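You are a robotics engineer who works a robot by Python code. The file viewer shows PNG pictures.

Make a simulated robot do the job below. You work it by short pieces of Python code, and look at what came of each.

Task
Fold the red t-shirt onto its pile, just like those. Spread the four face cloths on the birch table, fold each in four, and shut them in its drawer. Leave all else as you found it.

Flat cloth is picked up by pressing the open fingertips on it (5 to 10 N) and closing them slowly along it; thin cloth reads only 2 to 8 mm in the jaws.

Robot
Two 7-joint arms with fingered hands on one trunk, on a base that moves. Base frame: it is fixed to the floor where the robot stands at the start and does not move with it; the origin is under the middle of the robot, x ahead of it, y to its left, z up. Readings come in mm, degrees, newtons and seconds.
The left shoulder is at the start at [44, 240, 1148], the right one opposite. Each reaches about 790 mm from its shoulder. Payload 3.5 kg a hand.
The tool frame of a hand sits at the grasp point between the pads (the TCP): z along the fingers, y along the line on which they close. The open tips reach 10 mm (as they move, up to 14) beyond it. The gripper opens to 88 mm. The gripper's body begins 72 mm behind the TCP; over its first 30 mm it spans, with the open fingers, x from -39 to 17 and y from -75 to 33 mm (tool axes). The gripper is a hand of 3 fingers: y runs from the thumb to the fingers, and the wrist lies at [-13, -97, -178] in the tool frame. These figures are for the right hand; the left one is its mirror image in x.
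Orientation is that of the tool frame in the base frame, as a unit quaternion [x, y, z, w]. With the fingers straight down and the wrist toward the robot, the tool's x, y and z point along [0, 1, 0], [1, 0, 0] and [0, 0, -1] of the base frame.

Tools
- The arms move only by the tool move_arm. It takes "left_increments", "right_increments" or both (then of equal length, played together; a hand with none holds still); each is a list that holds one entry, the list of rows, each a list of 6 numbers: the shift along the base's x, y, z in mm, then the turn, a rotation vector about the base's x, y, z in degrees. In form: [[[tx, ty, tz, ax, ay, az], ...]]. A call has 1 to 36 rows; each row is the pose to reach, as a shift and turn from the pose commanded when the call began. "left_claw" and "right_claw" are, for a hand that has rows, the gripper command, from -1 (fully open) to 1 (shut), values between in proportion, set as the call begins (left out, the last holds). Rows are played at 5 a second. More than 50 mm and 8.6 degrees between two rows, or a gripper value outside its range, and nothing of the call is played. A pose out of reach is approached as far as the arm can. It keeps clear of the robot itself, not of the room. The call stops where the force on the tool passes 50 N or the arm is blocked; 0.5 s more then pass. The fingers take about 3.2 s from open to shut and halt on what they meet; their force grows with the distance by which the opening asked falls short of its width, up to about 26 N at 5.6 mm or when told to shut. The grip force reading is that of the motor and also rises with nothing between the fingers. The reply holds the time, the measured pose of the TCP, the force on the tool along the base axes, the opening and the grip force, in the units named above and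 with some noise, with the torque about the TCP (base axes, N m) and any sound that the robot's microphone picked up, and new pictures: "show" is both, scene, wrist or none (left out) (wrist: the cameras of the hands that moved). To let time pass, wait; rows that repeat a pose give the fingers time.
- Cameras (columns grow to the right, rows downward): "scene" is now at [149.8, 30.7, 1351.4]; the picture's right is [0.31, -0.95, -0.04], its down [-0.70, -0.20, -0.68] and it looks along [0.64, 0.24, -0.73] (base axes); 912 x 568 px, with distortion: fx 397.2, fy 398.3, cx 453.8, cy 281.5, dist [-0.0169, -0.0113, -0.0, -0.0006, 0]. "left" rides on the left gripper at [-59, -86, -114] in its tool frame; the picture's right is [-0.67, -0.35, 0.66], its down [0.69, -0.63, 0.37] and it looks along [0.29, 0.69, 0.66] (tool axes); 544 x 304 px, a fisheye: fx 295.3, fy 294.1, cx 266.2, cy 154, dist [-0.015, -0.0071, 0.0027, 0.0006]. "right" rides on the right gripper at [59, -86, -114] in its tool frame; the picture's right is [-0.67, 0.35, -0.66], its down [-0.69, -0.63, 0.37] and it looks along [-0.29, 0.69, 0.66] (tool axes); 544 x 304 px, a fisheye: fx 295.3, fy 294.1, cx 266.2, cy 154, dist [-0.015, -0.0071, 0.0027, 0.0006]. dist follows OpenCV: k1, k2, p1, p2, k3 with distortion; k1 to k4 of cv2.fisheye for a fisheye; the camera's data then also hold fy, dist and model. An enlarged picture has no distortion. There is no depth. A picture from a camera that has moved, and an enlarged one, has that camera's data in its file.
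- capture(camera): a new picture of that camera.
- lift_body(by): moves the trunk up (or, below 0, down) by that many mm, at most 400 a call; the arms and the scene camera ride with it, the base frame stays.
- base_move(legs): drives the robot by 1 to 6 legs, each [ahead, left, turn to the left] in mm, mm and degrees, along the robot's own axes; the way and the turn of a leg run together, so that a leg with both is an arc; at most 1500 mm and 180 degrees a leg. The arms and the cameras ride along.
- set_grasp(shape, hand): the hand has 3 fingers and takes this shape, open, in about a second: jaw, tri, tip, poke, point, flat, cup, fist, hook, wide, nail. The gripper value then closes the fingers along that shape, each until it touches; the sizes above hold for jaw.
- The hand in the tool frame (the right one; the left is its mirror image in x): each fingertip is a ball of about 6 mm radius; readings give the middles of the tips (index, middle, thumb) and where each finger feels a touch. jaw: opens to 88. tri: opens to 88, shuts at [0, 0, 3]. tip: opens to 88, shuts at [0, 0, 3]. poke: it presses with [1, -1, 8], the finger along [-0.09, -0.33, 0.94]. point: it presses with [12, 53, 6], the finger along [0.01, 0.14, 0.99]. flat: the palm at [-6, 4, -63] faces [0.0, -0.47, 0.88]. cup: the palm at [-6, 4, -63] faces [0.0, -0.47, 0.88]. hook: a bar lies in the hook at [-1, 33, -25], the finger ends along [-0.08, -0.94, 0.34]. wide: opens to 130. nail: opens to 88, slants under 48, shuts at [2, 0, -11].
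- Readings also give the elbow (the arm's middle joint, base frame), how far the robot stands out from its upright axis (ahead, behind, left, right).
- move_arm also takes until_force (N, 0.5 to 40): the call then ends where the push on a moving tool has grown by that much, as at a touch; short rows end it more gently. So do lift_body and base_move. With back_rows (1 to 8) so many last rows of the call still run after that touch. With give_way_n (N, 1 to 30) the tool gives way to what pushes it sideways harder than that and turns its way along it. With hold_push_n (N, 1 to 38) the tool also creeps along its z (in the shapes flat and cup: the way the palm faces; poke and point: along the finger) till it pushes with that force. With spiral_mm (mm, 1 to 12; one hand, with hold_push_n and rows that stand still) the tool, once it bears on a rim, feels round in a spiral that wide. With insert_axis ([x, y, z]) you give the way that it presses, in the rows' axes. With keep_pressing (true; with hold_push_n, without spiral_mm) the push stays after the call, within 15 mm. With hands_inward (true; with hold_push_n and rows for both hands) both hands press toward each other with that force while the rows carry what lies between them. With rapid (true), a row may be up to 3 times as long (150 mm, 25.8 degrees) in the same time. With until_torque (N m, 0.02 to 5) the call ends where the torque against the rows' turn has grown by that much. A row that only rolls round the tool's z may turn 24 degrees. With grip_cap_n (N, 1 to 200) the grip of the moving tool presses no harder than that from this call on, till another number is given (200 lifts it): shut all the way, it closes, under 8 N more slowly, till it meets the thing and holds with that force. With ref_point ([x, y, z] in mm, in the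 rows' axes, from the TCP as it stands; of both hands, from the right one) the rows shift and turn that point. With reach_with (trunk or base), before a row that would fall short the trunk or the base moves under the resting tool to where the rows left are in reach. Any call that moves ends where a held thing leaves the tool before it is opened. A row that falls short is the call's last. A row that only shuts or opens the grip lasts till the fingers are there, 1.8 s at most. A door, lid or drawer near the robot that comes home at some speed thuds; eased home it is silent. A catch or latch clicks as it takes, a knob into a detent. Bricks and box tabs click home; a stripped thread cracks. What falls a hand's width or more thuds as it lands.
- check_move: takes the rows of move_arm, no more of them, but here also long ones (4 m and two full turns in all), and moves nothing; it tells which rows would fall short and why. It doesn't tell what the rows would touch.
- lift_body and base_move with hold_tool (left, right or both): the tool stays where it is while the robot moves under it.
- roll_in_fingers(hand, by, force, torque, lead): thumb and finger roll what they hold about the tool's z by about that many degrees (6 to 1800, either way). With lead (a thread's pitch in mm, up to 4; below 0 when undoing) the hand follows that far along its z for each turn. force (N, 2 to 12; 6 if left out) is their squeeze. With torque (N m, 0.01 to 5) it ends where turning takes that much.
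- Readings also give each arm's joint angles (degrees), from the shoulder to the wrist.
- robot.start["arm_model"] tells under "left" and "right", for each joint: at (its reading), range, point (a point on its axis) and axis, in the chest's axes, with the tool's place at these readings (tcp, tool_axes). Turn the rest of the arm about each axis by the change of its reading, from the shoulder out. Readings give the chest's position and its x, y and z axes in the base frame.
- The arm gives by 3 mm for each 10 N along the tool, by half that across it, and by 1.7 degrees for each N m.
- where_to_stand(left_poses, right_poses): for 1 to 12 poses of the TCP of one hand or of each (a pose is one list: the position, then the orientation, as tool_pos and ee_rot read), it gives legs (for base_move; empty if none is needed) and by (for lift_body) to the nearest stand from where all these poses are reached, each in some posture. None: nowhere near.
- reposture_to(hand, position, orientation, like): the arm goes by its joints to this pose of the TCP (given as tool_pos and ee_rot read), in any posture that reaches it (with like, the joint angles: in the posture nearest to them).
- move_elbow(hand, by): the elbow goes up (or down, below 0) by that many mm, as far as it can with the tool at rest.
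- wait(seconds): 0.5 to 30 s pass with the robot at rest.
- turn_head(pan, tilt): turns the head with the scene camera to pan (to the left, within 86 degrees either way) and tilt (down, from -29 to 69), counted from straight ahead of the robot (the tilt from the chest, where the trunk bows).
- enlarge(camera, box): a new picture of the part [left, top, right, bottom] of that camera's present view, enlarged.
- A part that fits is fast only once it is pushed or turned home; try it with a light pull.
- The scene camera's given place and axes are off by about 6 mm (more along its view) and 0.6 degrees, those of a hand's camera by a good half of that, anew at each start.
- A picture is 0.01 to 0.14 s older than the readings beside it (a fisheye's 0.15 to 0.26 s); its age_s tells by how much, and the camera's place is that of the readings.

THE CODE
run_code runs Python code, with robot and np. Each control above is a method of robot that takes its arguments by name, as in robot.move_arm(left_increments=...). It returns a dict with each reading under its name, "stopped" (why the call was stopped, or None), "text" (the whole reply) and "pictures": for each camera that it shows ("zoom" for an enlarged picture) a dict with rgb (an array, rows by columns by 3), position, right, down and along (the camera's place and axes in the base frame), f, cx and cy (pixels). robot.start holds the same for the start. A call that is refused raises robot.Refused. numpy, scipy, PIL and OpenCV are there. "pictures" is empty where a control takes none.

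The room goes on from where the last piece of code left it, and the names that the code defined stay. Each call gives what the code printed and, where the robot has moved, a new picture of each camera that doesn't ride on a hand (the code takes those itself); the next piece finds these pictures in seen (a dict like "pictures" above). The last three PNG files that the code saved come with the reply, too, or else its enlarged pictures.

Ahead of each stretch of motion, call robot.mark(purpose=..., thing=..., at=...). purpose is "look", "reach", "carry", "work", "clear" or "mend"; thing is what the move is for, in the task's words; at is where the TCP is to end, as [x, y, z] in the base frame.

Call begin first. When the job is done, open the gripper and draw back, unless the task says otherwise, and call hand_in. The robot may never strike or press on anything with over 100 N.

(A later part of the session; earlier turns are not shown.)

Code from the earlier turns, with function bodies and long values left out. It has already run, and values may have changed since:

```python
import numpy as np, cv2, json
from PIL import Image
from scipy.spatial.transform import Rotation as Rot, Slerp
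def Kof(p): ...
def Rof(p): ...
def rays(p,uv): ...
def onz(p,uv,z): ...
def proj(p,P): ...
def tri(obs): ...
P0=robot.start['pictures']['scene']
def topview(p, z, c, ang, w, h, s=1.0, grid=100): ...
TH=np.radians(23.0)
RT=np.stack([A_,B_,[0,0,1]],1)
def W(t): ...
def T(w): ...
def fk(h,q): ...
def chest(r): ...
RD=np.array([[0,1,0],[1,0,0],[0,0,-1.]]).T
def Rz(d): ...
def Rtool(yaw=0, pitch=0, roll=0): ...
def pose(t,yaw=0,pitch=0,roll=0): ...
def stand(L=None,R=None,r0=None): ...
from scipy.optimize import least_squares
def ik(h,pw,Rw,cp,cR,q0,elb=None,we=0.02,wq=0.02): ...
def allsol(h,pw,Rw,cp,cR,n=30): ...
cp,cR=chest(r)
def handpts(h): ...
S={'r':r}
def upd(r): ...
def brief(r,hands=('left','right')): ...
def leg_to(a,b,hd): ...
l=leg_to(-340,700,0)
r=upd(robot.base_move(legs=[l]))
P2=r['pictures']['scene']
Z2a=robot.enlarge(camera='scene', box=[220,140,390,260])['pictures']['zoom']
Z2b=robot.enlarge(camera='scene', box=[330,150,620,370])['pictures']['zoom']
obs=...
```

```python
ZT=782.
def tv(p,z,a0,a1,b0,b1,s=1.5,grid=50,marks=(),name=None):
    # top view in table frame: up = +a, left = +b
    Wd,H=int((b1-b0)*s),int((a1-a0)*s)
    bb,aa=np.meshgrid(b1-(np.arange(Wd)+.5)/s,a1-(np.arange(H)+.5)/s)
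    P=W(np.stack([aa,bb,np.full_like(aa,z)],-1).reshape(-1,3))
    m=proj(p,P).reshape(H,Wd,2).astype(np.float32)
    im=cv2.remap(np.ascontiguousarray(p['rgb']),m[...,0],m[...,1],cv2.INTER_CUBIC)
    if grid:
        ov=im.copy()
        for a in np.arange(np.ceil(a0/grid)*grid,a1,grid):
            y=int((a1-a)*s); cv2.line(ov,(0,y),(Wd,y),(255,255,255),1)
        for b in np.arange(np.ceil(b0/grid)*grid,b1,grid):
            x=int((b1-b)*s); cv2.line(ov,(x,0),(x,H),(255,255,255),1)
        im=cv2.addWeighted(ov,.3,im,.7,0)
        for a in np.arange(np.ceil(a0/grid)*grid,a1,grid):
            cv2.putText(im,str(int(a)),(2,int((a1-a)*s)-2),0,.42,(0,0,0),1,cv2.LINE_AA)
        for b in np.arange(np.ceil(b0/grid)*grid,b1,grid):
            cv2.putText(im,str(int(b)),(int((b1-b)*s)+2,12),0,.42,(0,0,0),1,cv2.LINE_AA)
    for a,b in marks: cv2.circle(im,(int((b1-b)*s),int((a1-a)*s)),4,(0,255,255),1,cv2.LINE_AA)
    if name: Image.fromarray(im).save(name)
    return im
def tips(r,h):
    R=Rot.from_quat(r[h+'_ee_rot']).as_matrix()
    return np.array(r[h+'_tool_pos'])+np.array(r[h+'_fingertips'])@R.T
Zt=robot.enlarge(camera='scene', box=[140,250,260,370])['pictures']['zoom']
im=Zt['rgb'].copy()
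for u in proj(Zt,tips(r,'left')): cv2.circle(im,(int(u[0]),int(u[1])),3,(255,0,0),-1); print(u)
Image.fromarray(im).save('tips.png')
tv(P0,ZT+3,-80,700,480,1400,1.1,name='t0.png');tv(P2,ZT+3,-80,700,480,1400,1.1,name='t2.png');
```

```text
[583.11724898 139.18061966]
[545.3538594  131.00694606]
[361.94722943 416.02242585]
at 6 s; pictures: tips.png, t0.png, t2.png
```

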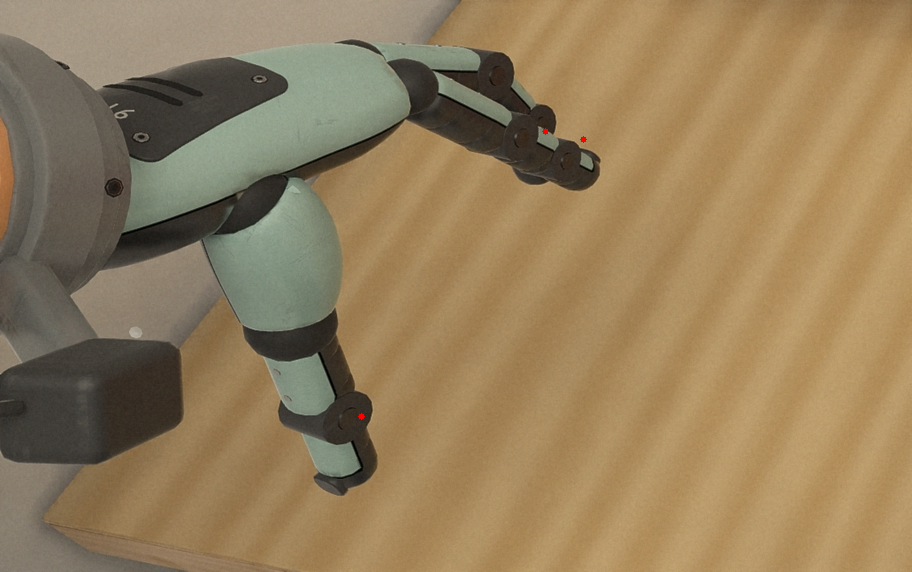

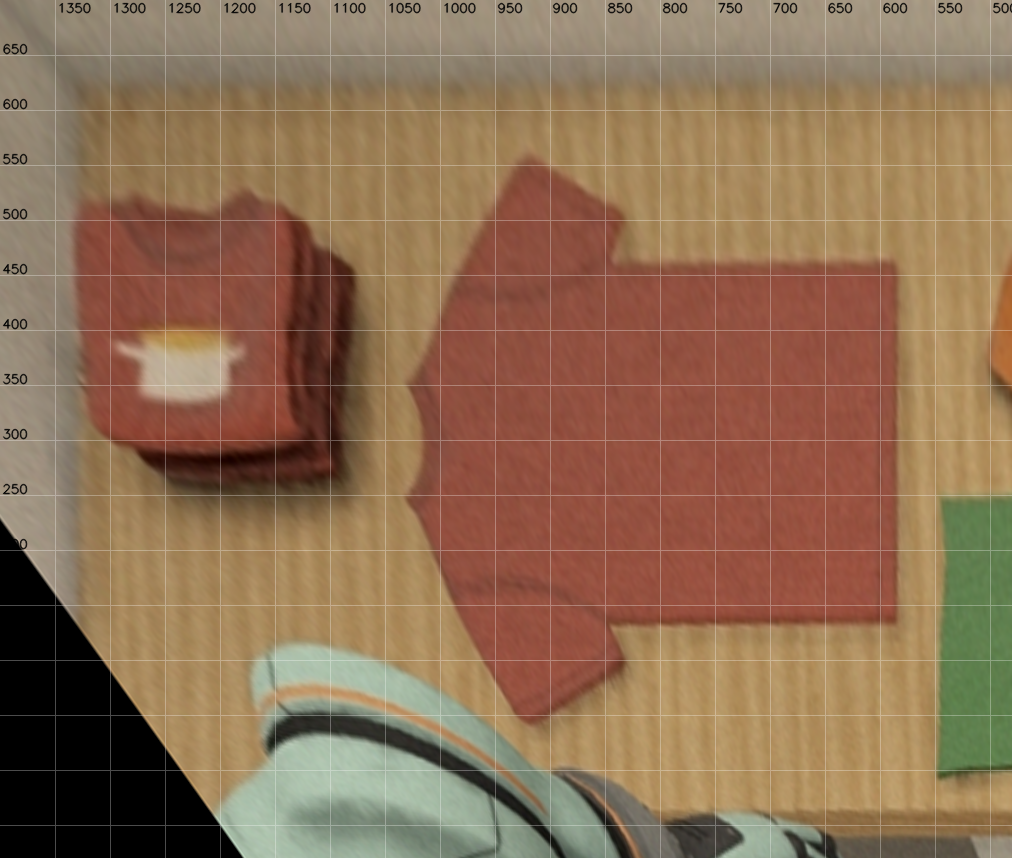

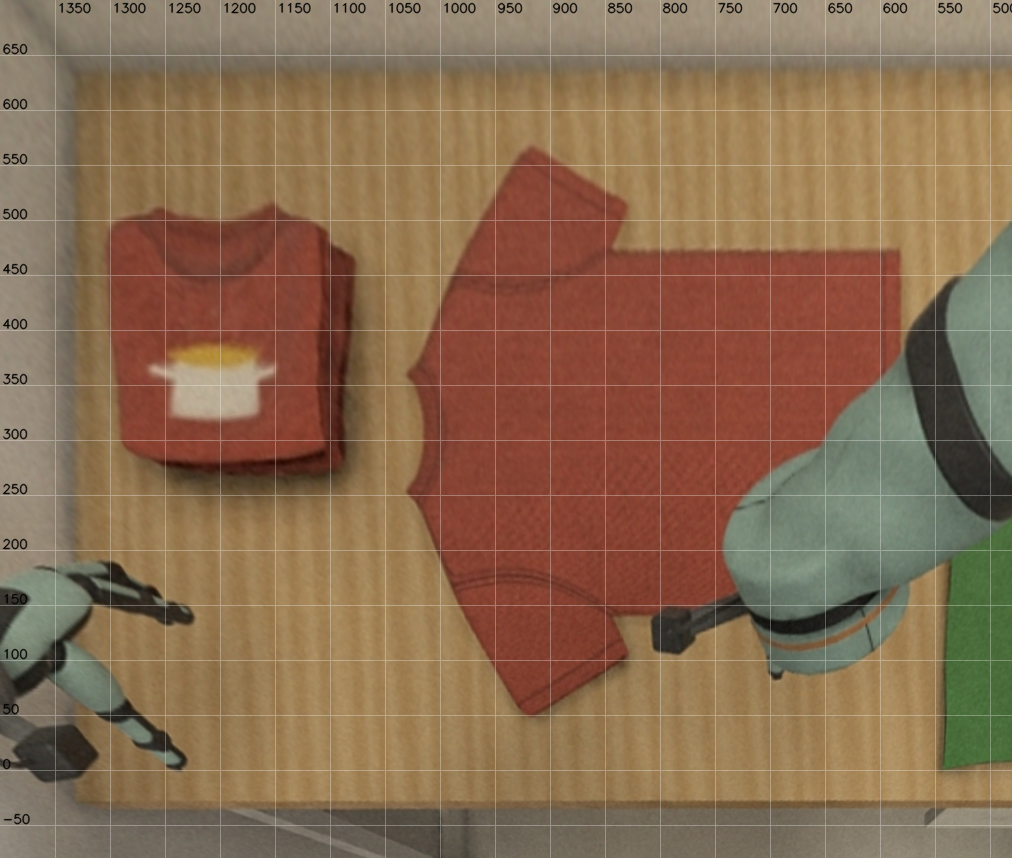

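```python
r=upd(robot.wait(seconds=0.5)); brief(r)
c=robot.capture(camera='scene'); P2b=c['pictures']['scene']
print(P2['position'],P2b['position'],Zt['position'],P2['along'],P2b['along'],Zt['f'],Zt['cx'],Zt['cy'])
def zoom_at(P,half=45,cam='scene',ref=None):
    u=proj(ref,P).mean(0)
    return robot.enlarge(camera=cam,box=[int(u[0]-half*1.6),int(u[1]-half),int(u[0]+half*1.6),int(u[1]+half)])['pictures']['zoom']
Zt=zoom_at(tips(r,'left'),50,ref=P2b)
im=Zt['rgb'].copy()
for u in proj(Zt,tips(r,'left')): cv2.circle(im,(int(u[0]),int(u[1])),3,(255,0,0),-1); print(u)
Image.fromarray(im).save('tips.png')
Zr=zoom_at(tips(r,'right'),50,ref=P2b)
im=Zr['rgb'].copy()
for u in proj(Zr,tips(r,'right')): cv2.circle(im,(int(u[0]),int(u[1])),3,(255,0,0),-1); print(u)
cl=robot.capture(camera='left')['pictures']['left']; cr=robot.capture(camera='right')['pictures']['right']
for c_,h in ((cl,'left'),(cr,'right')):
    u=proj(Zr,[c_['position']])[0]; print(h,u); cv2.circle(im,(int(u[0]),int(u[1])),3,(255,255,0),-1)
Image.fromarray(im).save('tipsr.png')
ims=[]
for c_,h in ((cl,'left'),(cr,'right')):
    i=c_['rgb'].copy()
    for u in proj(c_,tips(r,h)): cv2.circle(i,(int(u[0]),int(u[1])),2,(255,0,0),-1)
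    ims.append(i)
Image.fromarray(np.hstack(ims)).save('wr.png')
```

```text
t 7.0 stopped None
left T [  22.4 1121.   919.2] F [ 1.1 -0.2  0.2] w 87.8 gf 0.0 q [-23.  75.  26. 130.  81. -71.  50.] elb [-346. 1232. 1090.]
right T [106.5 703.  873.4] F [ 0.2  0.8 -0.9] w 87.7 gf 0.1 q [ 123.   22. -123.  111. -141.   63.  -64.] elb [   5.  510. 1278.]
base [-345.  698.    0.] -0.1 chest [-333.  701. 1149.] out [520.0, 260.0, 600.0, 300.0]
[ 374.7  601.7 1344. ] [ 374.4  600.7 1344.1] [ 374.7  601.7 1344. ] [ 0.494   0.3684 -0.7875] [ 0.4942  0.369  -0.7871] 1867.4 1662.6 149.9
[567.65505561 180.85441444]
[523.31794238 171.27427136]
[307.80367125 505.89444891]
[448.97716676 168.11695027]
[503.56892419 176.11705327]
[426.16047366 511.76729578]
left [-1707.15495646   320.17353622]
right [143.10336328 329.3390004 ]
at 7 s; pictures: scene, tips.png, tipsr.png, wr.png
```

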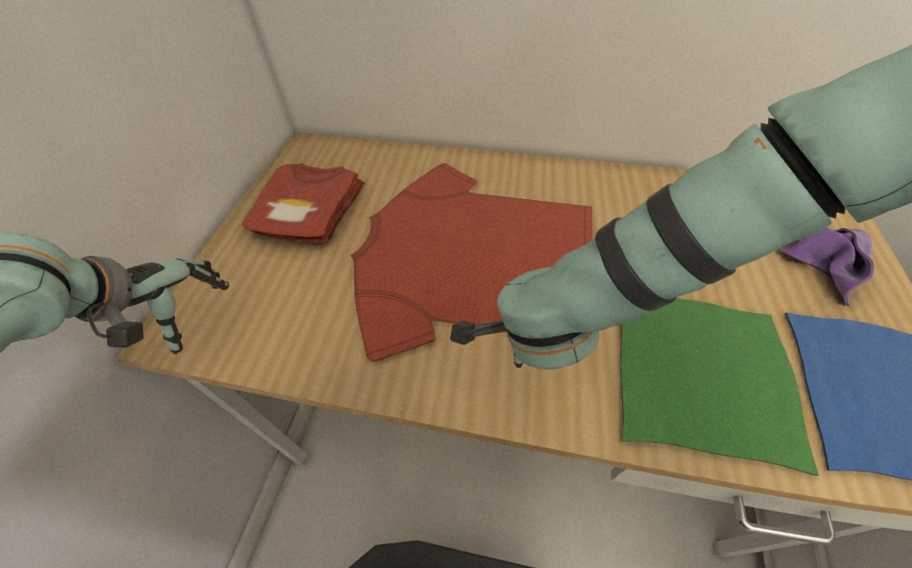

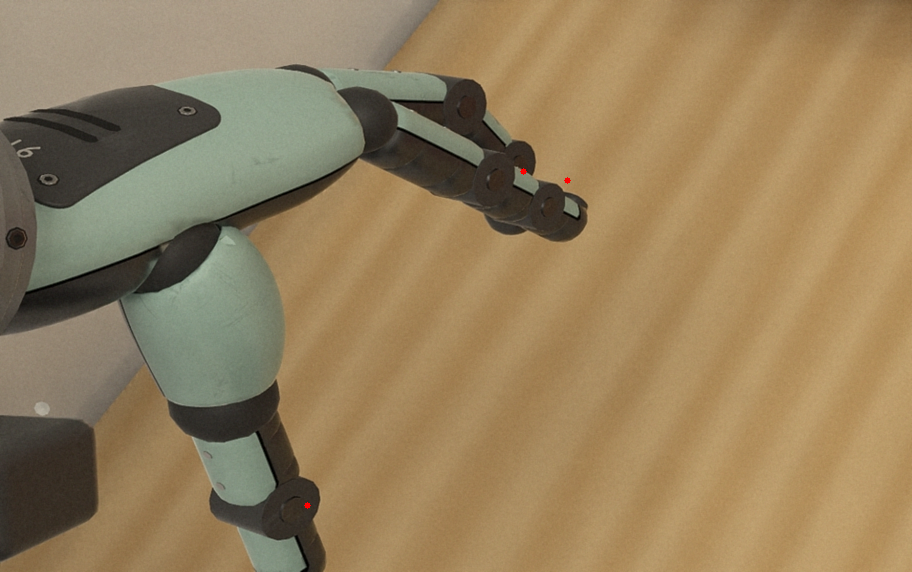

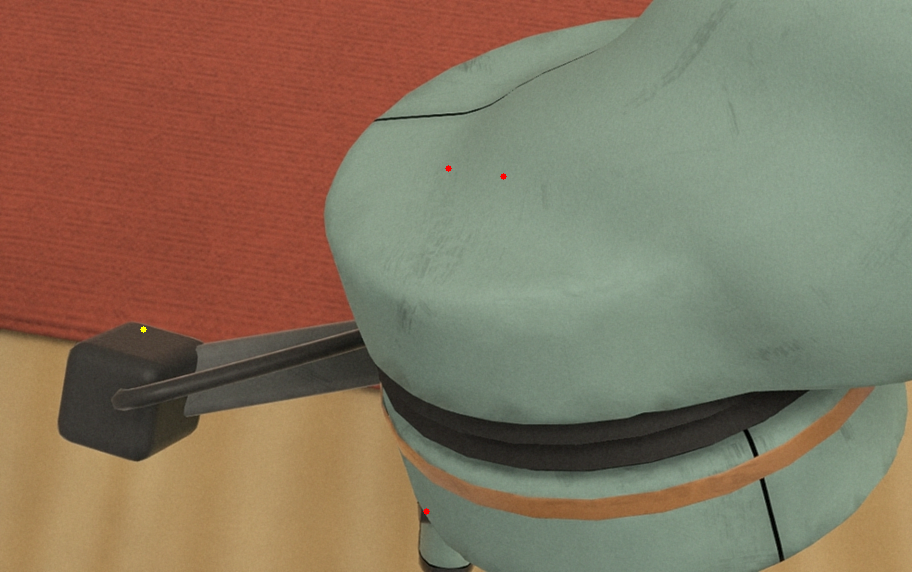

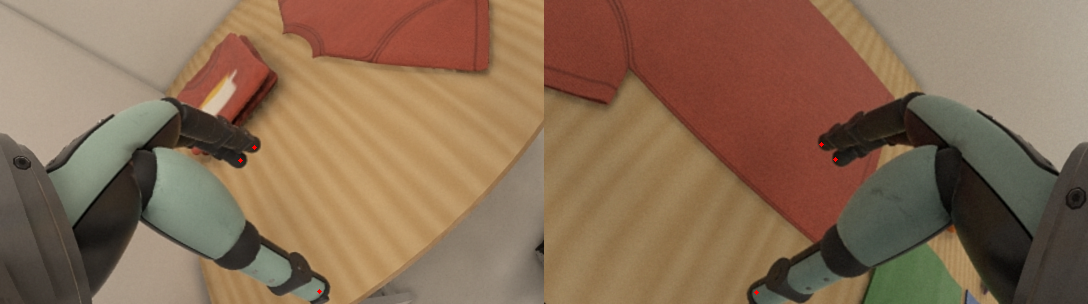

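```python
import os,glob
print(sorted(os.listdir('.')))
i=Image.open('003_zoom.png'); print(i.info)
Zl=robot.enlarge(camera='left',box=[260,0,510,120])['pictures']['zoom']
Zr2=robot.enlarge(camera='right',box=[0,0,200,130])['pictures']['zoom']
Zs=robot.enlarge(camera='scene',box=[440,290,600,390])['pictures']['zoom']
```

```text
['.link', '.mark', '.new', '.shown', 'now.json', 'pics', 'printed.txt', 't0.png', 't2.png', 'tips.png', 'tipsr.png', 'top.png', 'wr.png']
Traceback (most recent call last):
  File "code14", line 4, in <module>
    i=Image.open('003_zoom.png'); print(i.info)
FileNotFoundError: [Errno 2] No such file or directory: '003_zoom.png'
at 7 s; pictures: none, as the robot has not moved
```

```python
print(sorted(os.listdir('pics')))
Zl=robot.enlarge(camera='left',box=[260,0,510,120])['pictures']['zoom']
Zr2=robot.enlarge(camera='right',box=[0,0,200,130])['pictures']['zoom']
Zs=robot.enlarge(camera='scene',box=[440,290,600,390])['pictures']['zoom']
```

```text
['000_left.json', '000_left.png', '000_right.json', '000_right.png', '000_scene.json', '000_scene.png', '001_scene.json', '001_scene.png', '002_zoom.json', '002_zoom.png', '003_zoom.json', '003_zoom.png', '004_zoom.json', '004_zoom.png', '005_zoom.json', '005_zoom.png', '006_zoom.json', '006_zoom.png', '008_scene.json', '008_scene.png', '020_scene.json', '020_scene.png', '028_scene.json', '028_scene.png', '029_scene.json', '029_scene.png', '030_scene.json', '030_scene.png', '031_scene.json', '031_scene.png', '032_scene.json', '032_scene.png', '033_scene.json', '033_scene.png', '034_zoom.json', '034_zoom.png', '035_zoom.json', '035_zoom.png', '036_zoom.json', '036_zoom.png', '038_scene.json', '038_scene.png', '039_zoom.json', '039_zoom.png', '040_zoom.json', '040_zoom.png', '041_left.json', '041_left.png',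 '042_right.json', '042_right.png', '043_scene.json', '043_scene.png']
at 7 s; pictures: 044_zoom.png, 045_zoom.png, 046_zoom.png
```

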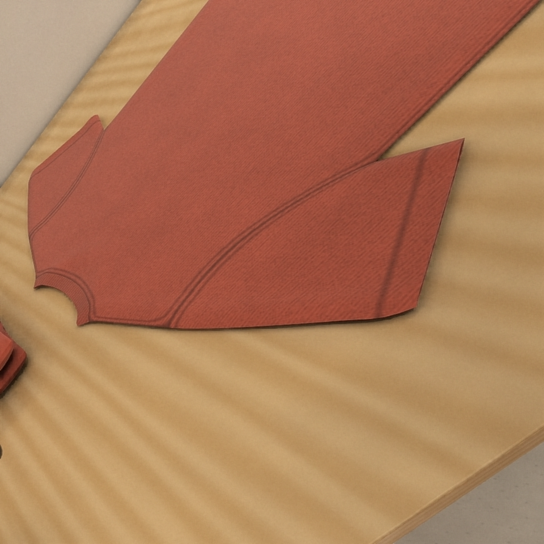

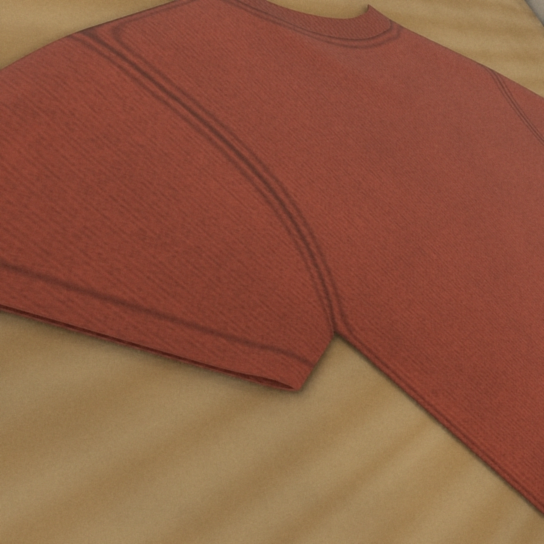

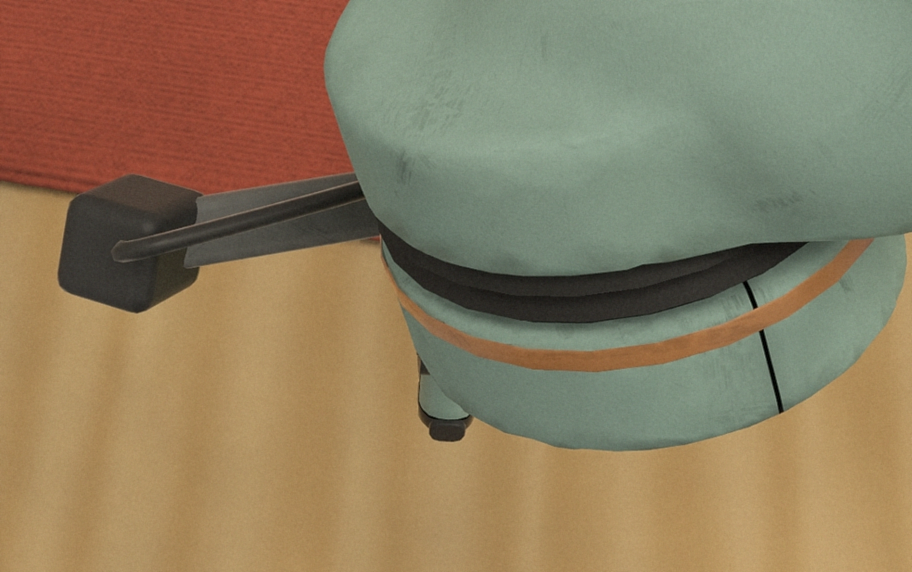

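```python
def load(n):
    d=json.load(open('pics/'+n+'.json'))
    p={k:(np.array(v) if isinstance(v,list) else v) for k,v in d.items()}
    p['rgb']=np.array(Image.open('pics/'+n+'.png').convert('RGB')); return p
Z3=load('003_zoom'); Z36=load('036_zoom'); Z2_=load('002_zoom'); Z4=load('004_zoom'); print(Z3.keys())
def corr(p,x,Rm=None):
    # x: 3 shift (mm), 3 rotation (deg) in the mount camera's axes Rm
    R=Rof(p); Rm=R if Rm is None else Rm
    dR=Rot.from_rotvec(Rm@np.radians(x[3:6])).as_matrix(); R2=dR@R
    q=dict(p); q['position']=np.array(p['position'])+Rm@x[:3]; q['right'],q['down'],q['along']=R2.T; return q
feat={
'nsl':[('L',Zl,(464,138)),('R',Zr2,(301,389)),('S',Z2b,(354,493)),('S0',Z3,(312,444))],
'nap':[('L',Zl,(380,160)),('R',Zr2,(336,335)),('S',Z2b,(346,442)),('S0',Z3,(310,409))],
'nst':[('L',Zl,(414,308)),('S',Z2b,(188,549)),('S0',Z3,(130,515))],
'cn':[('L',Zl,(79,326)),('S',Z2b,(133,275)),('S0',Z3,(101,332))],
'cf':[('L',Zl,(35,288)),('R',Zr2,(368,5)),('S',Z2b,(182,177)),('S0',Z3,(166,248))],
'fsl':[('L',Zl,(95,115)),('S',Z2b,(463,82)),('S0',Z3,(485,125))],
'fh':[('S',Z2b,(760,147)),('S0',Z3,(772,126))],
'fst':[('S',Z2b,(375,35)),('S0',Z3,(402,102))],
'fap':[('S',Z2b,(440,110)),('S0',Z3,(460,150))]}
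tl=tips(r,'left');tr=tips(r,'right')
known=[('S',Z36,(582,170),tl[0],1.0),('S',Z36,(353,468),tl[2],1.5),('S',Zs,(446,408),tr[2],1.5),('S',Zt,(564,218),tl[0],1.0),
       ('L',cl,(255,148),tl[0],.7),('L',cl,(240.5,160.5),tl[1],.7),('R',cr,(279,145),tr[0],.7),('R',cr,(293,160),tr[1],.7)]
names=list(feat)
def cams(x):
    def c(tag,p):
        if tag=='S': return corr(p,x[0:6])
        if tag=='S0':
            q=corr(p,x[0:6]); dR=Rz(x[20]); q['position']=q['position']+[x[18],x[19],0]
            for k in ('right','down','along'): q[k]=dR@q[k]
            return q
        if tag=='L': return corr(p,x[6:12],Rof(cl))
        if tag=='R': return corr(p,x[12:18],Rof(cr))
    return c
def perp(p,uv,X):
    d=rays(p,[uv])[0]; v=X-p['position']; return v-d*np.dot(v,d)
def res(x):
    c=cams(x); e=[x[0:3]/[5,5,8],x[3:6]/.5,x[6:9]/2.5,x[9:12]/.3,x[12:15]/2.5,x[15:18]/.3,x[18:20]/4,x[20:21]/.3]
    for i,n in enumerate(names):
        X=np.array([x[22+2*i],x[23+2*i],x[21]])
        for tag,p,uv in feat[n]: e.append(perp(c(tag,p),uv,X)/1.5)
    for tag,p,uv,X,s in known: e.append(perp(c(tag,p),uv,X)/s)
    return np.concatenate(e)
x0=np.r_[np.zeros(21),782,np.concatenate([onz(feat[n][-2][1],[feat[n][-2][2]],782)[0,:2] for n in names])]
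s=least_squares(res,x0); x=s.x
print(x[:22].round(2),np.sqrt(np.mean(s.fun[21:]**2)))
for i,n in enumerate(names): print(n,T([x[22+2*i],x[23+2*i],x[21]]).round(1))
CAL={'scene':x[0:6].copy(),'left':x[6:12].copy(),'right':x[12:18].copy()}
cov=np.linalg.inv(s.jac.T@s.jac); print(np.sqrt(np.diag(cov))[:24].round(2))
```

```text
dict_keys(['position', 'right', 'down', 'along', 'f', 'cx', 'cy', 'age_s', 'rgb'])
[-4.3500e+00 -7.5700e+00  7.9200e+00  1.9000e-01  4.0000e-02  7.0000e-02
  1.7000e-01 -2.6000e-01 -2.0100e+00 -0.0000e+00 -5.0000e-02  1.0000e-01
 -1.0100e+00 -8.2000e-01  2.6700e+00 -2.9000e-01  7.0000e-02 -2.2000e-01
  3.2000e+00  2.9000e-01  2.0000e-02  7.8339e+02] 0.394582957009824
nsl [117.4 834.  783.4]
nap [151.5 848.2 783.4]
nst [ 60.9 924.4 783.4]
cn [ 264.1 1036.1  783.4]
cf [ 371.1 1035.7  783.4]
fsl [527.6 834.5 783.4]
fh [485.6 586.6 783.4]
fst [582.2 923.2 783.4]
fap [488.3 846.3 783.4]
[2.04 1.81 1.92 0.18 0.18 0.14 0.92 0.8  1.95 0.2  0.23 0.2  1.   0.88
 1.77 0.24 0.27 0.21 2.87 2.91 0.15 2.15 1.62 1.37]
at 7 s; pictures: none, as the robot has not moved
```

```python
c=cams(x)
for k,(u2,u0) in {'nl':((158,405),(145,402)),'nr':((551,450),(503,368)),'fr':((697,157),(656,179)),'cr':((640,128),(610,171)),'cl':((442,112),(431,188)),'fl':((345,120),(340,203)),'b nr':((570,485),(540,410)),'b fr':((744,207),(719,220)),'pot bl':((272,372),(252,365)),'pot br':((448,390),(412,345))}.items():
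    X,e=tri([(c('S',Z2a),u2),(c('S0',Z2_),u0)]); print(k,T(X).round(),np.round(e,1))
def SC(p): return corr(p,CAL['scene'])
def cap(cam='scene'):
    p=robot.capture(camera=cam)['pictures'][cam]; return corr(p,CAL[cam])
def zoom(box): return SC(robot.enlarge(camera='scene',box=[int(v) for v in box])['pictures']['zoom'])
tv(SC(Z2a),820,230,550,1040,1330,2.5,name='t0.png');
tv(SC(P2b),780,-80,700,-20,1400,0.8,name='t2.png');
```

```text
nl [ 275. 1257.  818.] [0.5 0.5]
nr [ 282. 1087.  815.] [0.8 0.8]
fr [ 475. 1099.  813.] [0.2 0.2]
cr [ 495. 1136.  810.] [0.2 0.2]
cl [ 491. 1235.  811.] [0.1 0.1]
fl [ 473. 1275.  815.] [0.9 0.9]
b nr [ 291. 1093.  784.] [0. 0.]
b fr [ 481. 1085.  782.] [0. 0.]
pot bl [ 301. 1220.  818.] [0.2 0.2]
pot br [ 302. 1140.  821.] [0.9 0.9]
at 7 s; pictures: t0.png, t2.png
```

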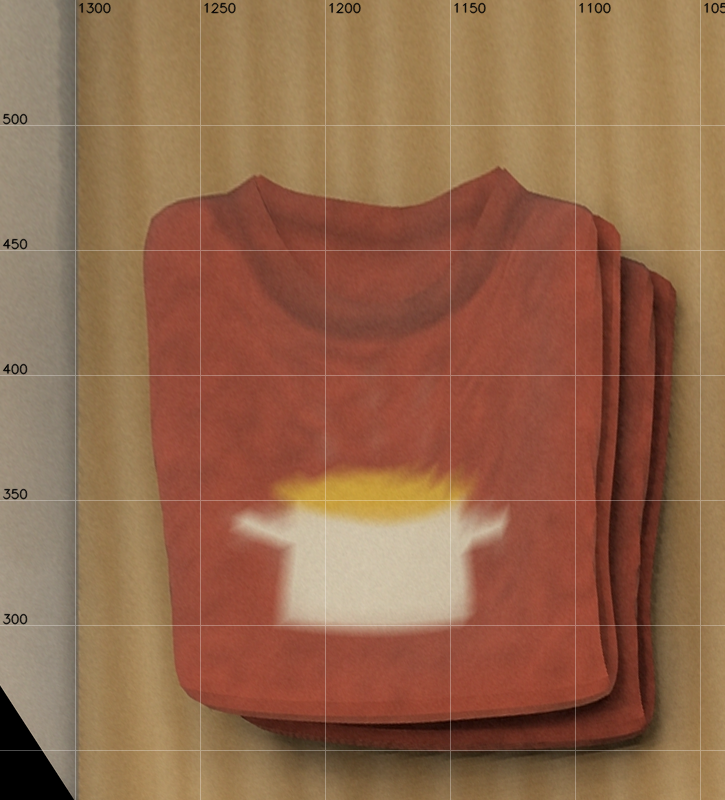

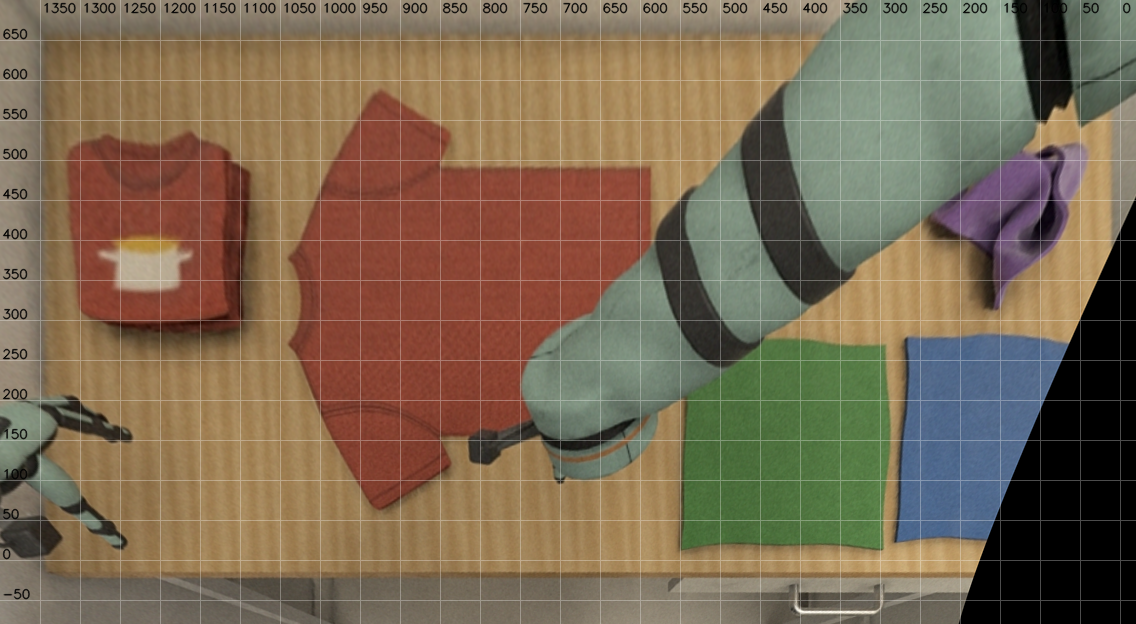

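```python
from scipy.interpolate import CubicSpline, PchipInterpolator
def cur(h):
    r=S['r']; return T(r[h+'_tool_pos']), Rot.from_quat(r[h+'_ee_rot']).as_matrix()
def ypr(Rw):
    M=RT.T@Rw@RD.T; y,p,ro=Rot.from_matrix(M).as_euler('ZYX',degrees=True); return np.array([y,-p,ro])
def here(h):
    p,R=cur(h); return np.r_[p,ypr(R)]
def full(w,ref):
    w=list(w); return np.array(w+list(ref[len(w):]),float)
def path(h,wps,n=None,step=30,astep=6,ease=True,start=None):
    # smooth path through waypoints (a,b,z[,yaw,pitch,roll]); returns n poses
    P=[here(h) if start is None else np.array(start,float)]
    for w in wps: P.append(full(w,P[-1]))
    P=np.array(P); d=np.maximum(np.linalg.norm(np.diff(P[:,:3],axis=0),axis=1)/step,np.linalg.norm(np.diff(P[:,3:],axis=0),axis=1)/astep)+1e-3
    t=np.r_[0,np.cumsum(d)]; f=PchipInterpolator(t,P)
    if n is None: n=max(2,int(np.ceil(t[-1]*(1.15 if ease else 1))))
    u=np.arange(1,n+1)/n
    if ease: u=0.5*u+0.5*(3*u**2-2*u**3)
    return f(u*t[-1])
def rows(h,P):
    p0,R0=cur(h); out=[]
    for w in P:
        out.append([float(v) for v in np.r_[RT@(np.array(w[:3])-p0),np.degrees(Rot.from_matrix(Rtool(*w[3:6])@R0.T).as_rotvec())]])
    return [out]
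def claw(w): return float(np.clip(1-2*w/88.,-1,1))
def mv(L=None,R=None,lw=None,rw=None,check=False,quiet=False,**kw):
    a={}
    if L is not None: a['left_increments']=rows('left',L)
    if R is not None: a['right_increments']=rows('right',R)
    if check:
        t=robot.check_move(**a)['text']; print('\n'.join(l for l in t.split('\n') if 'fingertips' not in l)); return
    if lw is not None: a['left_claw']=claw(lw)
    if rw is not None: a['right_claw']=claw(rw)
    r=upd(robot.move_arm(**a,**kw))
    if not quiet: brief(r,[h for h,v in (('left',L),('right',R)) if v is not None])
    extra=[l for l in r['text'].split('\n') if not any(l.startswith(k) for k in ('time_s','left_','right_','trunk','robot x','stands','chest','head'))]
    if extra: print('  >',extra)
    if r['stopped']: print('STOPPED',r['stopped'])
    return r
def both(wl,wr,**k):
    n=k.pop('n',None) or max(len(path('left',wl,**k)),len(path('right',wr,**k)))
    return path('left',wl,n=n,**k),path('right',wr,n=n,**k)
def mark(p,thing,t): robot.mark(purpose=p,thing=thing,at=[float(v) for v in W(np.array(t)[:3])])
print(here('left'),here('right'))
cp,cR=chest(S['r'])
tgt=W([176,620,950])
q,e,er,pts=ik('right',tgt,Rtool(),cp,cR,[45,50,-45,110,55,-70,75],elb=W([-100,300,1060]))
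print(q.round(),e,er,T(pts[3]).round())
qa=np.array(S['r']['right_joint angles'])
for t in np.linspace(0,1,11):
    p,R,pts,_=fk('right',qa+(q-qa)*t)
    hp=cp+(p+handpts('right')@R.T)@cR.T
    print(round(t,1),T(cp+cR@p).round(),'minz',hp[:,2].min().round(),'elbow',T(cp+cR@pts[3]).round())
qR=q
```

```text
[ 2.23760865e+01  1.12096852e+03  9.19200000e+02 -1.57582952e-01
 -1.58871766e-01  3.20953902e-02] [ 1.06535371e+02  7.02954810e+02  8.73400000e+02 -1.57838724e-01
 -1.90966799e-01 -1.26776851e-01]
[  68.   40.  -51.  110.   77. -116.  108.] 0.035811058346429926 0.006070344770958337 [ -14.  344. 1059.]
0.0 [105. 701. 876.] minz 867.0 elbow [   4.  510. 1278.]
0.1 [ 25. 764. 864.] minz 830.0 elbow [  14.  496. 1256.]
0.2 [-28. 833. 902.] minz 849.0 elbow [  21.  480. 1232.]
0.3 [-35. 889. 971.] minz 915.0 elbow [  25.  465. 1209.]
0.4 [   4.  914. 1042.] minz 999.0 elbow [  27.  448. 1186.]
0.5 [  74.  902. 1089.] minz 1023.0 elbow [  27.  432. 1163.]
0.6 [ 146.  860. 1098.] minz 1013.0 elbow [  24.  415. 1140.]
0.7 [ 198.  799. 1073.] minz 1021.0 elbow [  18.  397. 1118.]
0.8 [ 218.  734. 1029.] minz 993.0 elbow [  10.  380. 1097.]
0.9 [207. 673. 984.] minz 958.0 elbow [-1.000e+00  3.620e+02  1.077e+03]
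1.0 [176. 620. 950.] minz 941.0 elbow [ -14.  344. 1059.]
at 7 s; pictures: none, as the robot has not moved
```

```python
np.set_printoptions(suppress=True,linewidth=170)
mark('reach','the red t-shirt (near hem corner)',[176,620,790])
r=upd(robot.reposture_to(hand='right',position=list(W([176,620,950])),orientation=list(Rot.from_matrix(Rtool()).as_quat()),like=[float(v) for v in qR])); brief(r)
mark('reach','the red t-shirt (near sleeve and hem corner)',[100,918,790])
L,R=both([[100,918,930,0,0,0]],[[176,620,930,0,0,0]])
r=mv(L,R,lw=44,rw=36)
print(r['left_fingertips'],r['right_fingertips'])
r=upd(robot.lift_body(by=-100)); brief(r); print(r['chest axes'],r['trunk travel left (down, up)'])
print(r['left_fingertips'],r['right_fingertips'])
def wrist(name='wr.png',marks=None,s=1.6):
    ims=[];out={}
    for h in ('left','right'):
        c_=cap(h); out[h]=c_; i=cv2.resize(c_['rgb'],None,fx=s,fy=s,interpolation=cv2.INTER_CUBIC)
        if marks is not None:
            for u in proj(c_,W(marks)):
                if abs(u).max()<2000: cv2.circle(i,(int((u[0]+.5)*s),int((u[1]+.5)*s)),3,(0,255,255),-1)
        ims.append(i)
    Image.fromarray(np.vstack(ims)).save(name); return out
w=wrist(marks=[[72,918,783],[128,918,783],[152,620,783],[200,620,783],[150,587,783],[61,924,783]])
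```

```text
t 11.4 stopped None
left T [  22.3 1120.7  919.5] F [-0.8 -1.2  0.4] w 87.8 gf 0.1 q [-23.  75.  26. 130.  81. -71.  50.] elb [-346. 1232. 1090.]
right T [176.  620.6 950.3] F [ 1.   1.2 -0.9] w 87.8 gf 0.1 q [  69.   40.  -52.  111.   78. -116.  109.] elb [ -13.  342. 1063.]
base [-345.  698.    0.] -0.1 chest [-333.  700. 1149.] out [590.0, 260.0, 600.0, 420.0]
t 14.2 stopped None
left T [ 98.9 917.8 931.6] F [-0.1 -1.4 -0.9] w 43.6 gf 0.0 q [  42.   64.  -33.  134.   77. -108.   99.] elb [-130. 1178. 1047.]
right T [176.3 619.  929.3] F [1.5 1.3 0.7] w 35.8 gf 0.0 q [  66.   40.  -53.  110.   74. -113.  108.] elb [ -19.  341. 1051.]
base [-345.  698.    0.] -0.1 chest [-332.  699. 1150.] out [580.0, 260.0, 550.0, 420.0]
  > ["left joints allow a turn about the tool's z of: [150.0, -40.0]", "right joints allow a turn about the tool's z of: [40.0, -160.0]"]
[[-5.5, 28.0, 3.2], [8.4, 27.6, 2.4], [0.0, -29.1, 1.5]] [[5.3, 23.4, 2.8], [-9.1, 24.1, 2.3], [-0.8, -24.4, 3.2]]
t 16.0 stopped None
left T [ 98.6 917.6 832.8] F [-0.6  0.3 -0.7] w 43.6 gf 0.0 q [  56.   78.  -40.  144.   80. -102.  109.] elb [ -94. 1201.  999.]
right T [175.2 618.8 831.1] F [ 0.5  0.8 -2.5] w 35.8 gf 0.1 q [  79.   47.  -57.  121.   82. -118.  121.] elb [ 28. 326. 965.]
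base [-345.  698.    0.] -0.1 chest [-289.  699. 1040.] out [580.0, 260.0, 570.0, 440.0]
[[0.8837, 0.3729, -0.2829], [-0.389, 0.9213, -0.0006], [0.2604, 0.1105, 0.9592]] [-126.0, 328.0]
[[-5.5, 28.0, 3.2], [8.4, 27.6, 2.4], [0.0, -29.1, 1.5]] [[5.3, 23.4, 2.8], [-9.1, 24.1, 2.3], [-0.8, -24.4, 3.2]]
at 16 s; pictures: scene, wr.png
```

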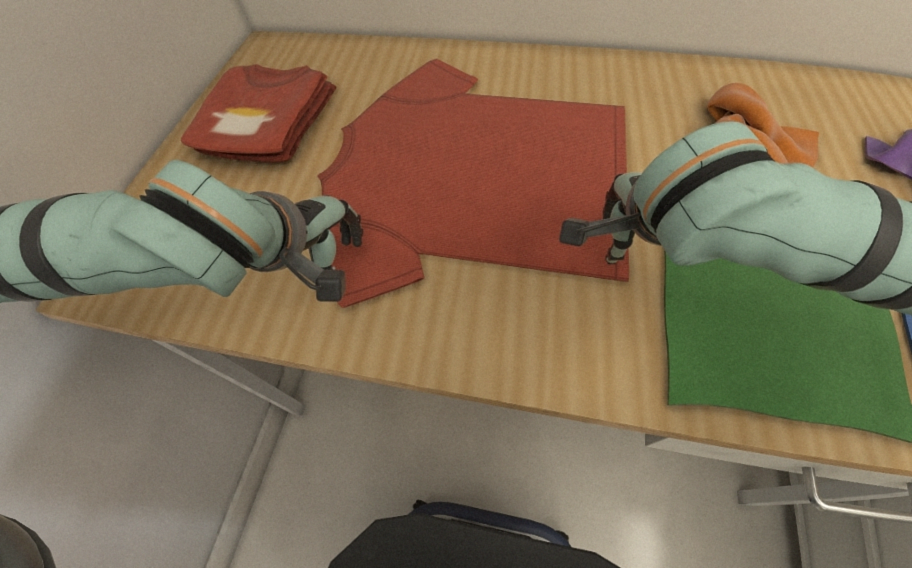

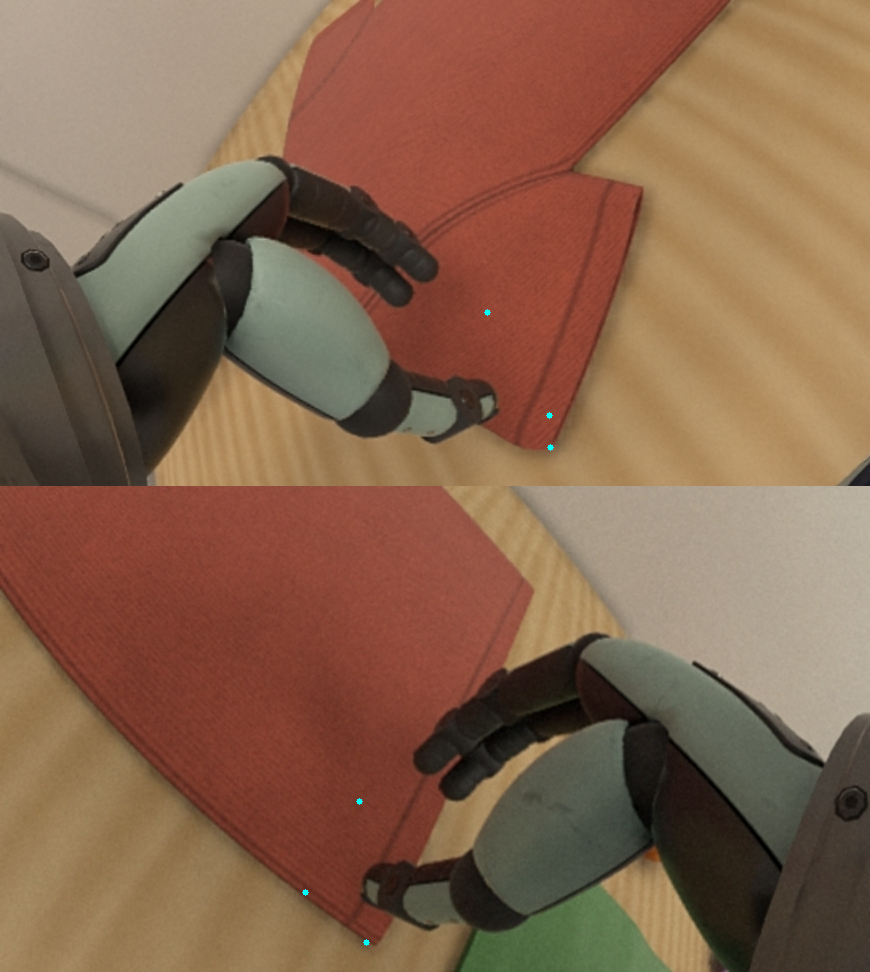

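```python
L,R=both([[101,918,797,0,0,0]],[[179,620,797,0,0,0]],step=15)
r=mv(L,R)
L=np.array([[101,918,797,0,0,0]]*4,float);R=np.array([[179,620,797,0,0,0]]*4,float)
L=np.array([here('left')]*4);R=np.array([here('right')]*4)
r=mv(L,R,hold_push_n=7)
print(r['text'])
w=wrist()
```

```text
t 17.0 stopped None
left T [101.2 918.1 795.4] F [ 0.1 -0.4 -0.2] w 43.6 gf 0.0 q [  50.   75.  -42.  142.   70. -100.  107.] elb [ -99. 1199.  973.]
right T [179.9 620.6 795.9] F [0.5 1.5 0.6] w 35.8 gf 0.0 q [  74.   46.  -59.  119.   74. -114.  118.] elb [ 21. 329. 942.]
base [-345.  698.    0.] -0.1 chest [-288.  699. 1040.] out [580.0, 260.0, 560.0, 430.0]
  > ["left joints allow a turn about the tool's z of: [320.0, -30.0]", "right joints allow a turn about the tool's z of: [30.0, -170.0]"]
t 18.3 stopped None
left T [101.2 917.4 790.9] F [ 1.5 -0.1  9.1] w 43.7 gf 0.0 q [  50.   75.  -43.  142.   69. -100.  108.] elb [-100. 1198.  968.]
right T [179.4 620.1 791.1] F [2.2 1.3 5.7] w 36.2 gf 0.1 q [  74.   45.  -59.  118.   73. -113.  117.] elb [ 20. 328. 938.]
base [-345.  698.    0.] -0.1 chest [-290.  699. 1040.] out [580.0, 260.0, 560.0, 430.0]
  > ["left joints allow a turn about the tool's z of: [310.0, -30.0]", "right joints allow a turn about the tool's z of: [30.0, -170.0]"]
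time_s: 18.3
left_tool_pos: [573.7, 901.0, 790.9]
left_ee_rot: [0.55, 0.835, 0.001, 0.001]
left_contact_force: [1.4, 0.5, 9.1]
left_mean force: [0.85, 0.0, 3.86]
left_ft_torque: [-0.18, 0.24, 0.16]
left_gripper_width: 43.7
left_finger_force: 0.0
left_shape: jaw
left_fingertips: [[-5.5, 28.0, 3.2], [8.4, 27.6, 2.4], [0.0, -29.1, 1.5]]
left_joint angles: [49.5, 74.6, -42.9, 141.9, 68.6, -99.6, 107.5]
left_elbow: [279.0, 1081.0, 968.0]
right_tool_pos: [761.9, 657.9, 791.1]
right_ee_rot: [0.553, 0.833, 0.001, 0.001]
right_contact_force: [1.5, 2.0, 5.7]
right_mean force: [0.97, 1.76, 2.8]
right_ft_torque: [-0.19, -0.02, 0.11]
right_gripper_width: 36.2
right_finger_force: 0.1
right_shape: jaw
right_fingertips: [[5.3, 23.4, 2.8], [-9.1, 24.1, 2.3], [-0.8, -24.4, 3.2]]
right_joint angles: [73.7, 45.4, -59.1, 118.3, 72.7, -113.3, 117.1]
right_elbow: [729.0, 327.0, 938.0]
left joints allow a turn about the tool's z of: [310.0, -30.0]
right joints allow a turn about the tool's z of: [30.0, -170.0]
trunk travel left (down, up): [-126.0, 328.0]
robot x, y, heading: [248.4, 524.7, 22.9]
stands out: [580.0, 260.0, 560.0, 430.0]
chest position: [298.8, 546.9, 1040.0]
chest axes: [[0.8839, 0.3732, -0.2818], [-0.389, 0.9213, -0.0002], [0.2595, 0.1098, 0.9595]]
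head pan, tilt: [12.0, 44.0]
at 18 s; pictures: scene, wr.png
```

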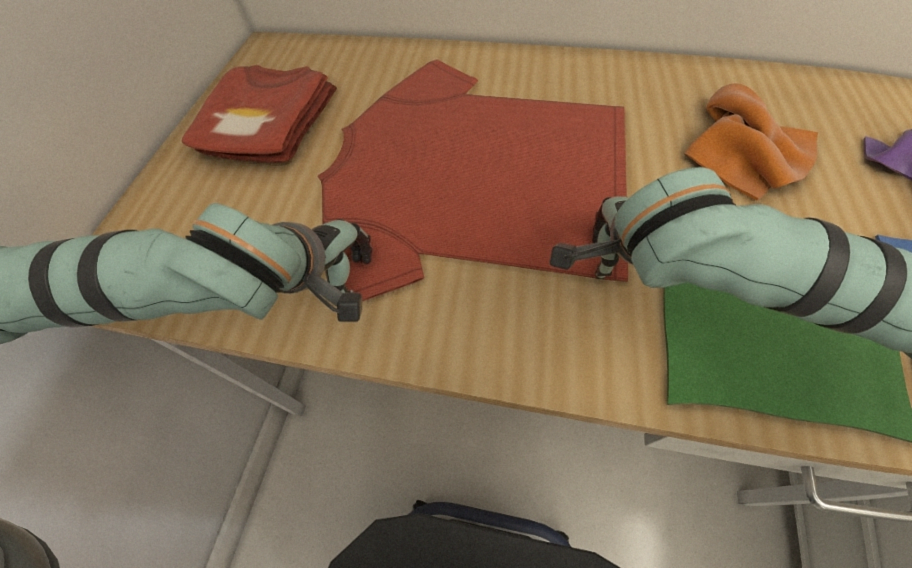

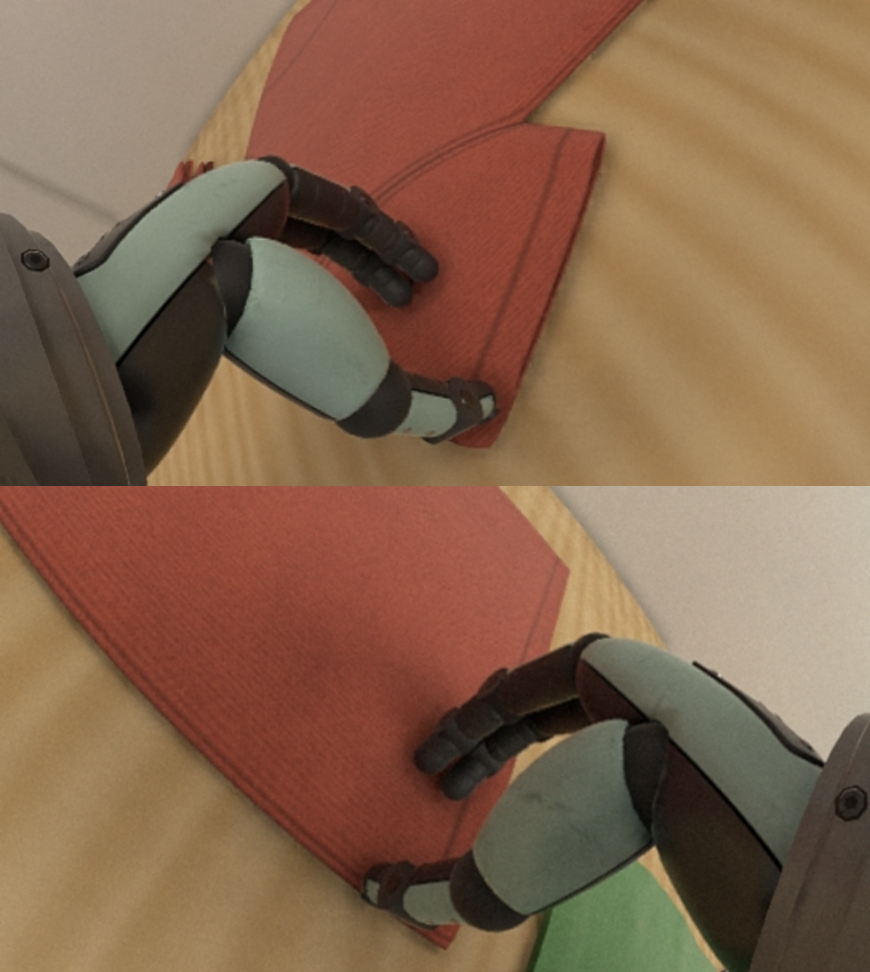

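```python
mark('work','the red t-shirt (pinch the near side)',[118,918,791])
def slide(h,d,nmove,n,dang=(0,0,0)):
    p=here(h); u=np.minimum(np.arange(1,n+1)/nmove,1)[:,None]
    return p+u*np.r_[d,dang]
L=slide('left',[17,0,0],7.5,11,(0,1.0,0)); R=slide('right',[14,0,0],6,11)
r=mv(L,R,lw=0,rw=0,hold_push_n=7)
print([k for k in r.keys()]); print(r['left_fingertips'],r['right_fingertips'])
w=wrist()
```

```text
t 21.0 stopped None
left T [117.8 917.8 791.6] F [-1.7  0.7  5.6] w 0.0 gf 26.1 q [ 51.  73. -43. 139.  68. -99. 105.] elb [ -94. 1195.  964.]
right T [193.8 620.6 791.5] F [-0.7  0.3  7.3] w 0.0 gf 26.4 q [  74.   45.  -58.  115.   72. -111.  114.] elb [ 21. 332. 939.]
base [-345.  698.    0.] -0.1 chest [-291.  699. 1040.] out [580.0, 260.0, 560.0, 430.0]
  > ["left joints allow a turn about the tool's z of: [310.0, -40.0]", "right joints allow a turn about the tool's z of: [40.0, -170.0]"]
['stopped', 'text', 'time_s', 'left_tool_pos', 'left_ee_rot', 'left_contact_force', 'left_mean force', 'left_ft_torque', 'left_gripper_width', 'left_finger_force', 'left_shape', 'left_fingertips', 'left_joint angles', 'left_elbow', 'right_tool_pos', 'right_ee_rot', 'right_contact_force', 'right_mean force', 'right_ft_torque', 'right_gripper_width', 'right_finger_force', 'right_shape', 'right_fingertips', 'right_joint angles', 'right_elbow', "left joints allow a turn about the tool's z of", "right joints allow a turn about the tool's z of", 'trunk travel left (down, up)', 'robot x, y, heading', 'stands out', 'chest position', 'chest axes', 'head pan, tilt', 'pictures']
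[[-5.3, 1.8, 3.2], [10.1, -0.2, 3.2], [0.5, -11.0, 3.1]] [[7.0, 1.1, 3.0], [-8.8, 2.8, 4.8], [-2.2, -7.2, 3.5]]
at 21 s; pictures: scene, wr.png
```

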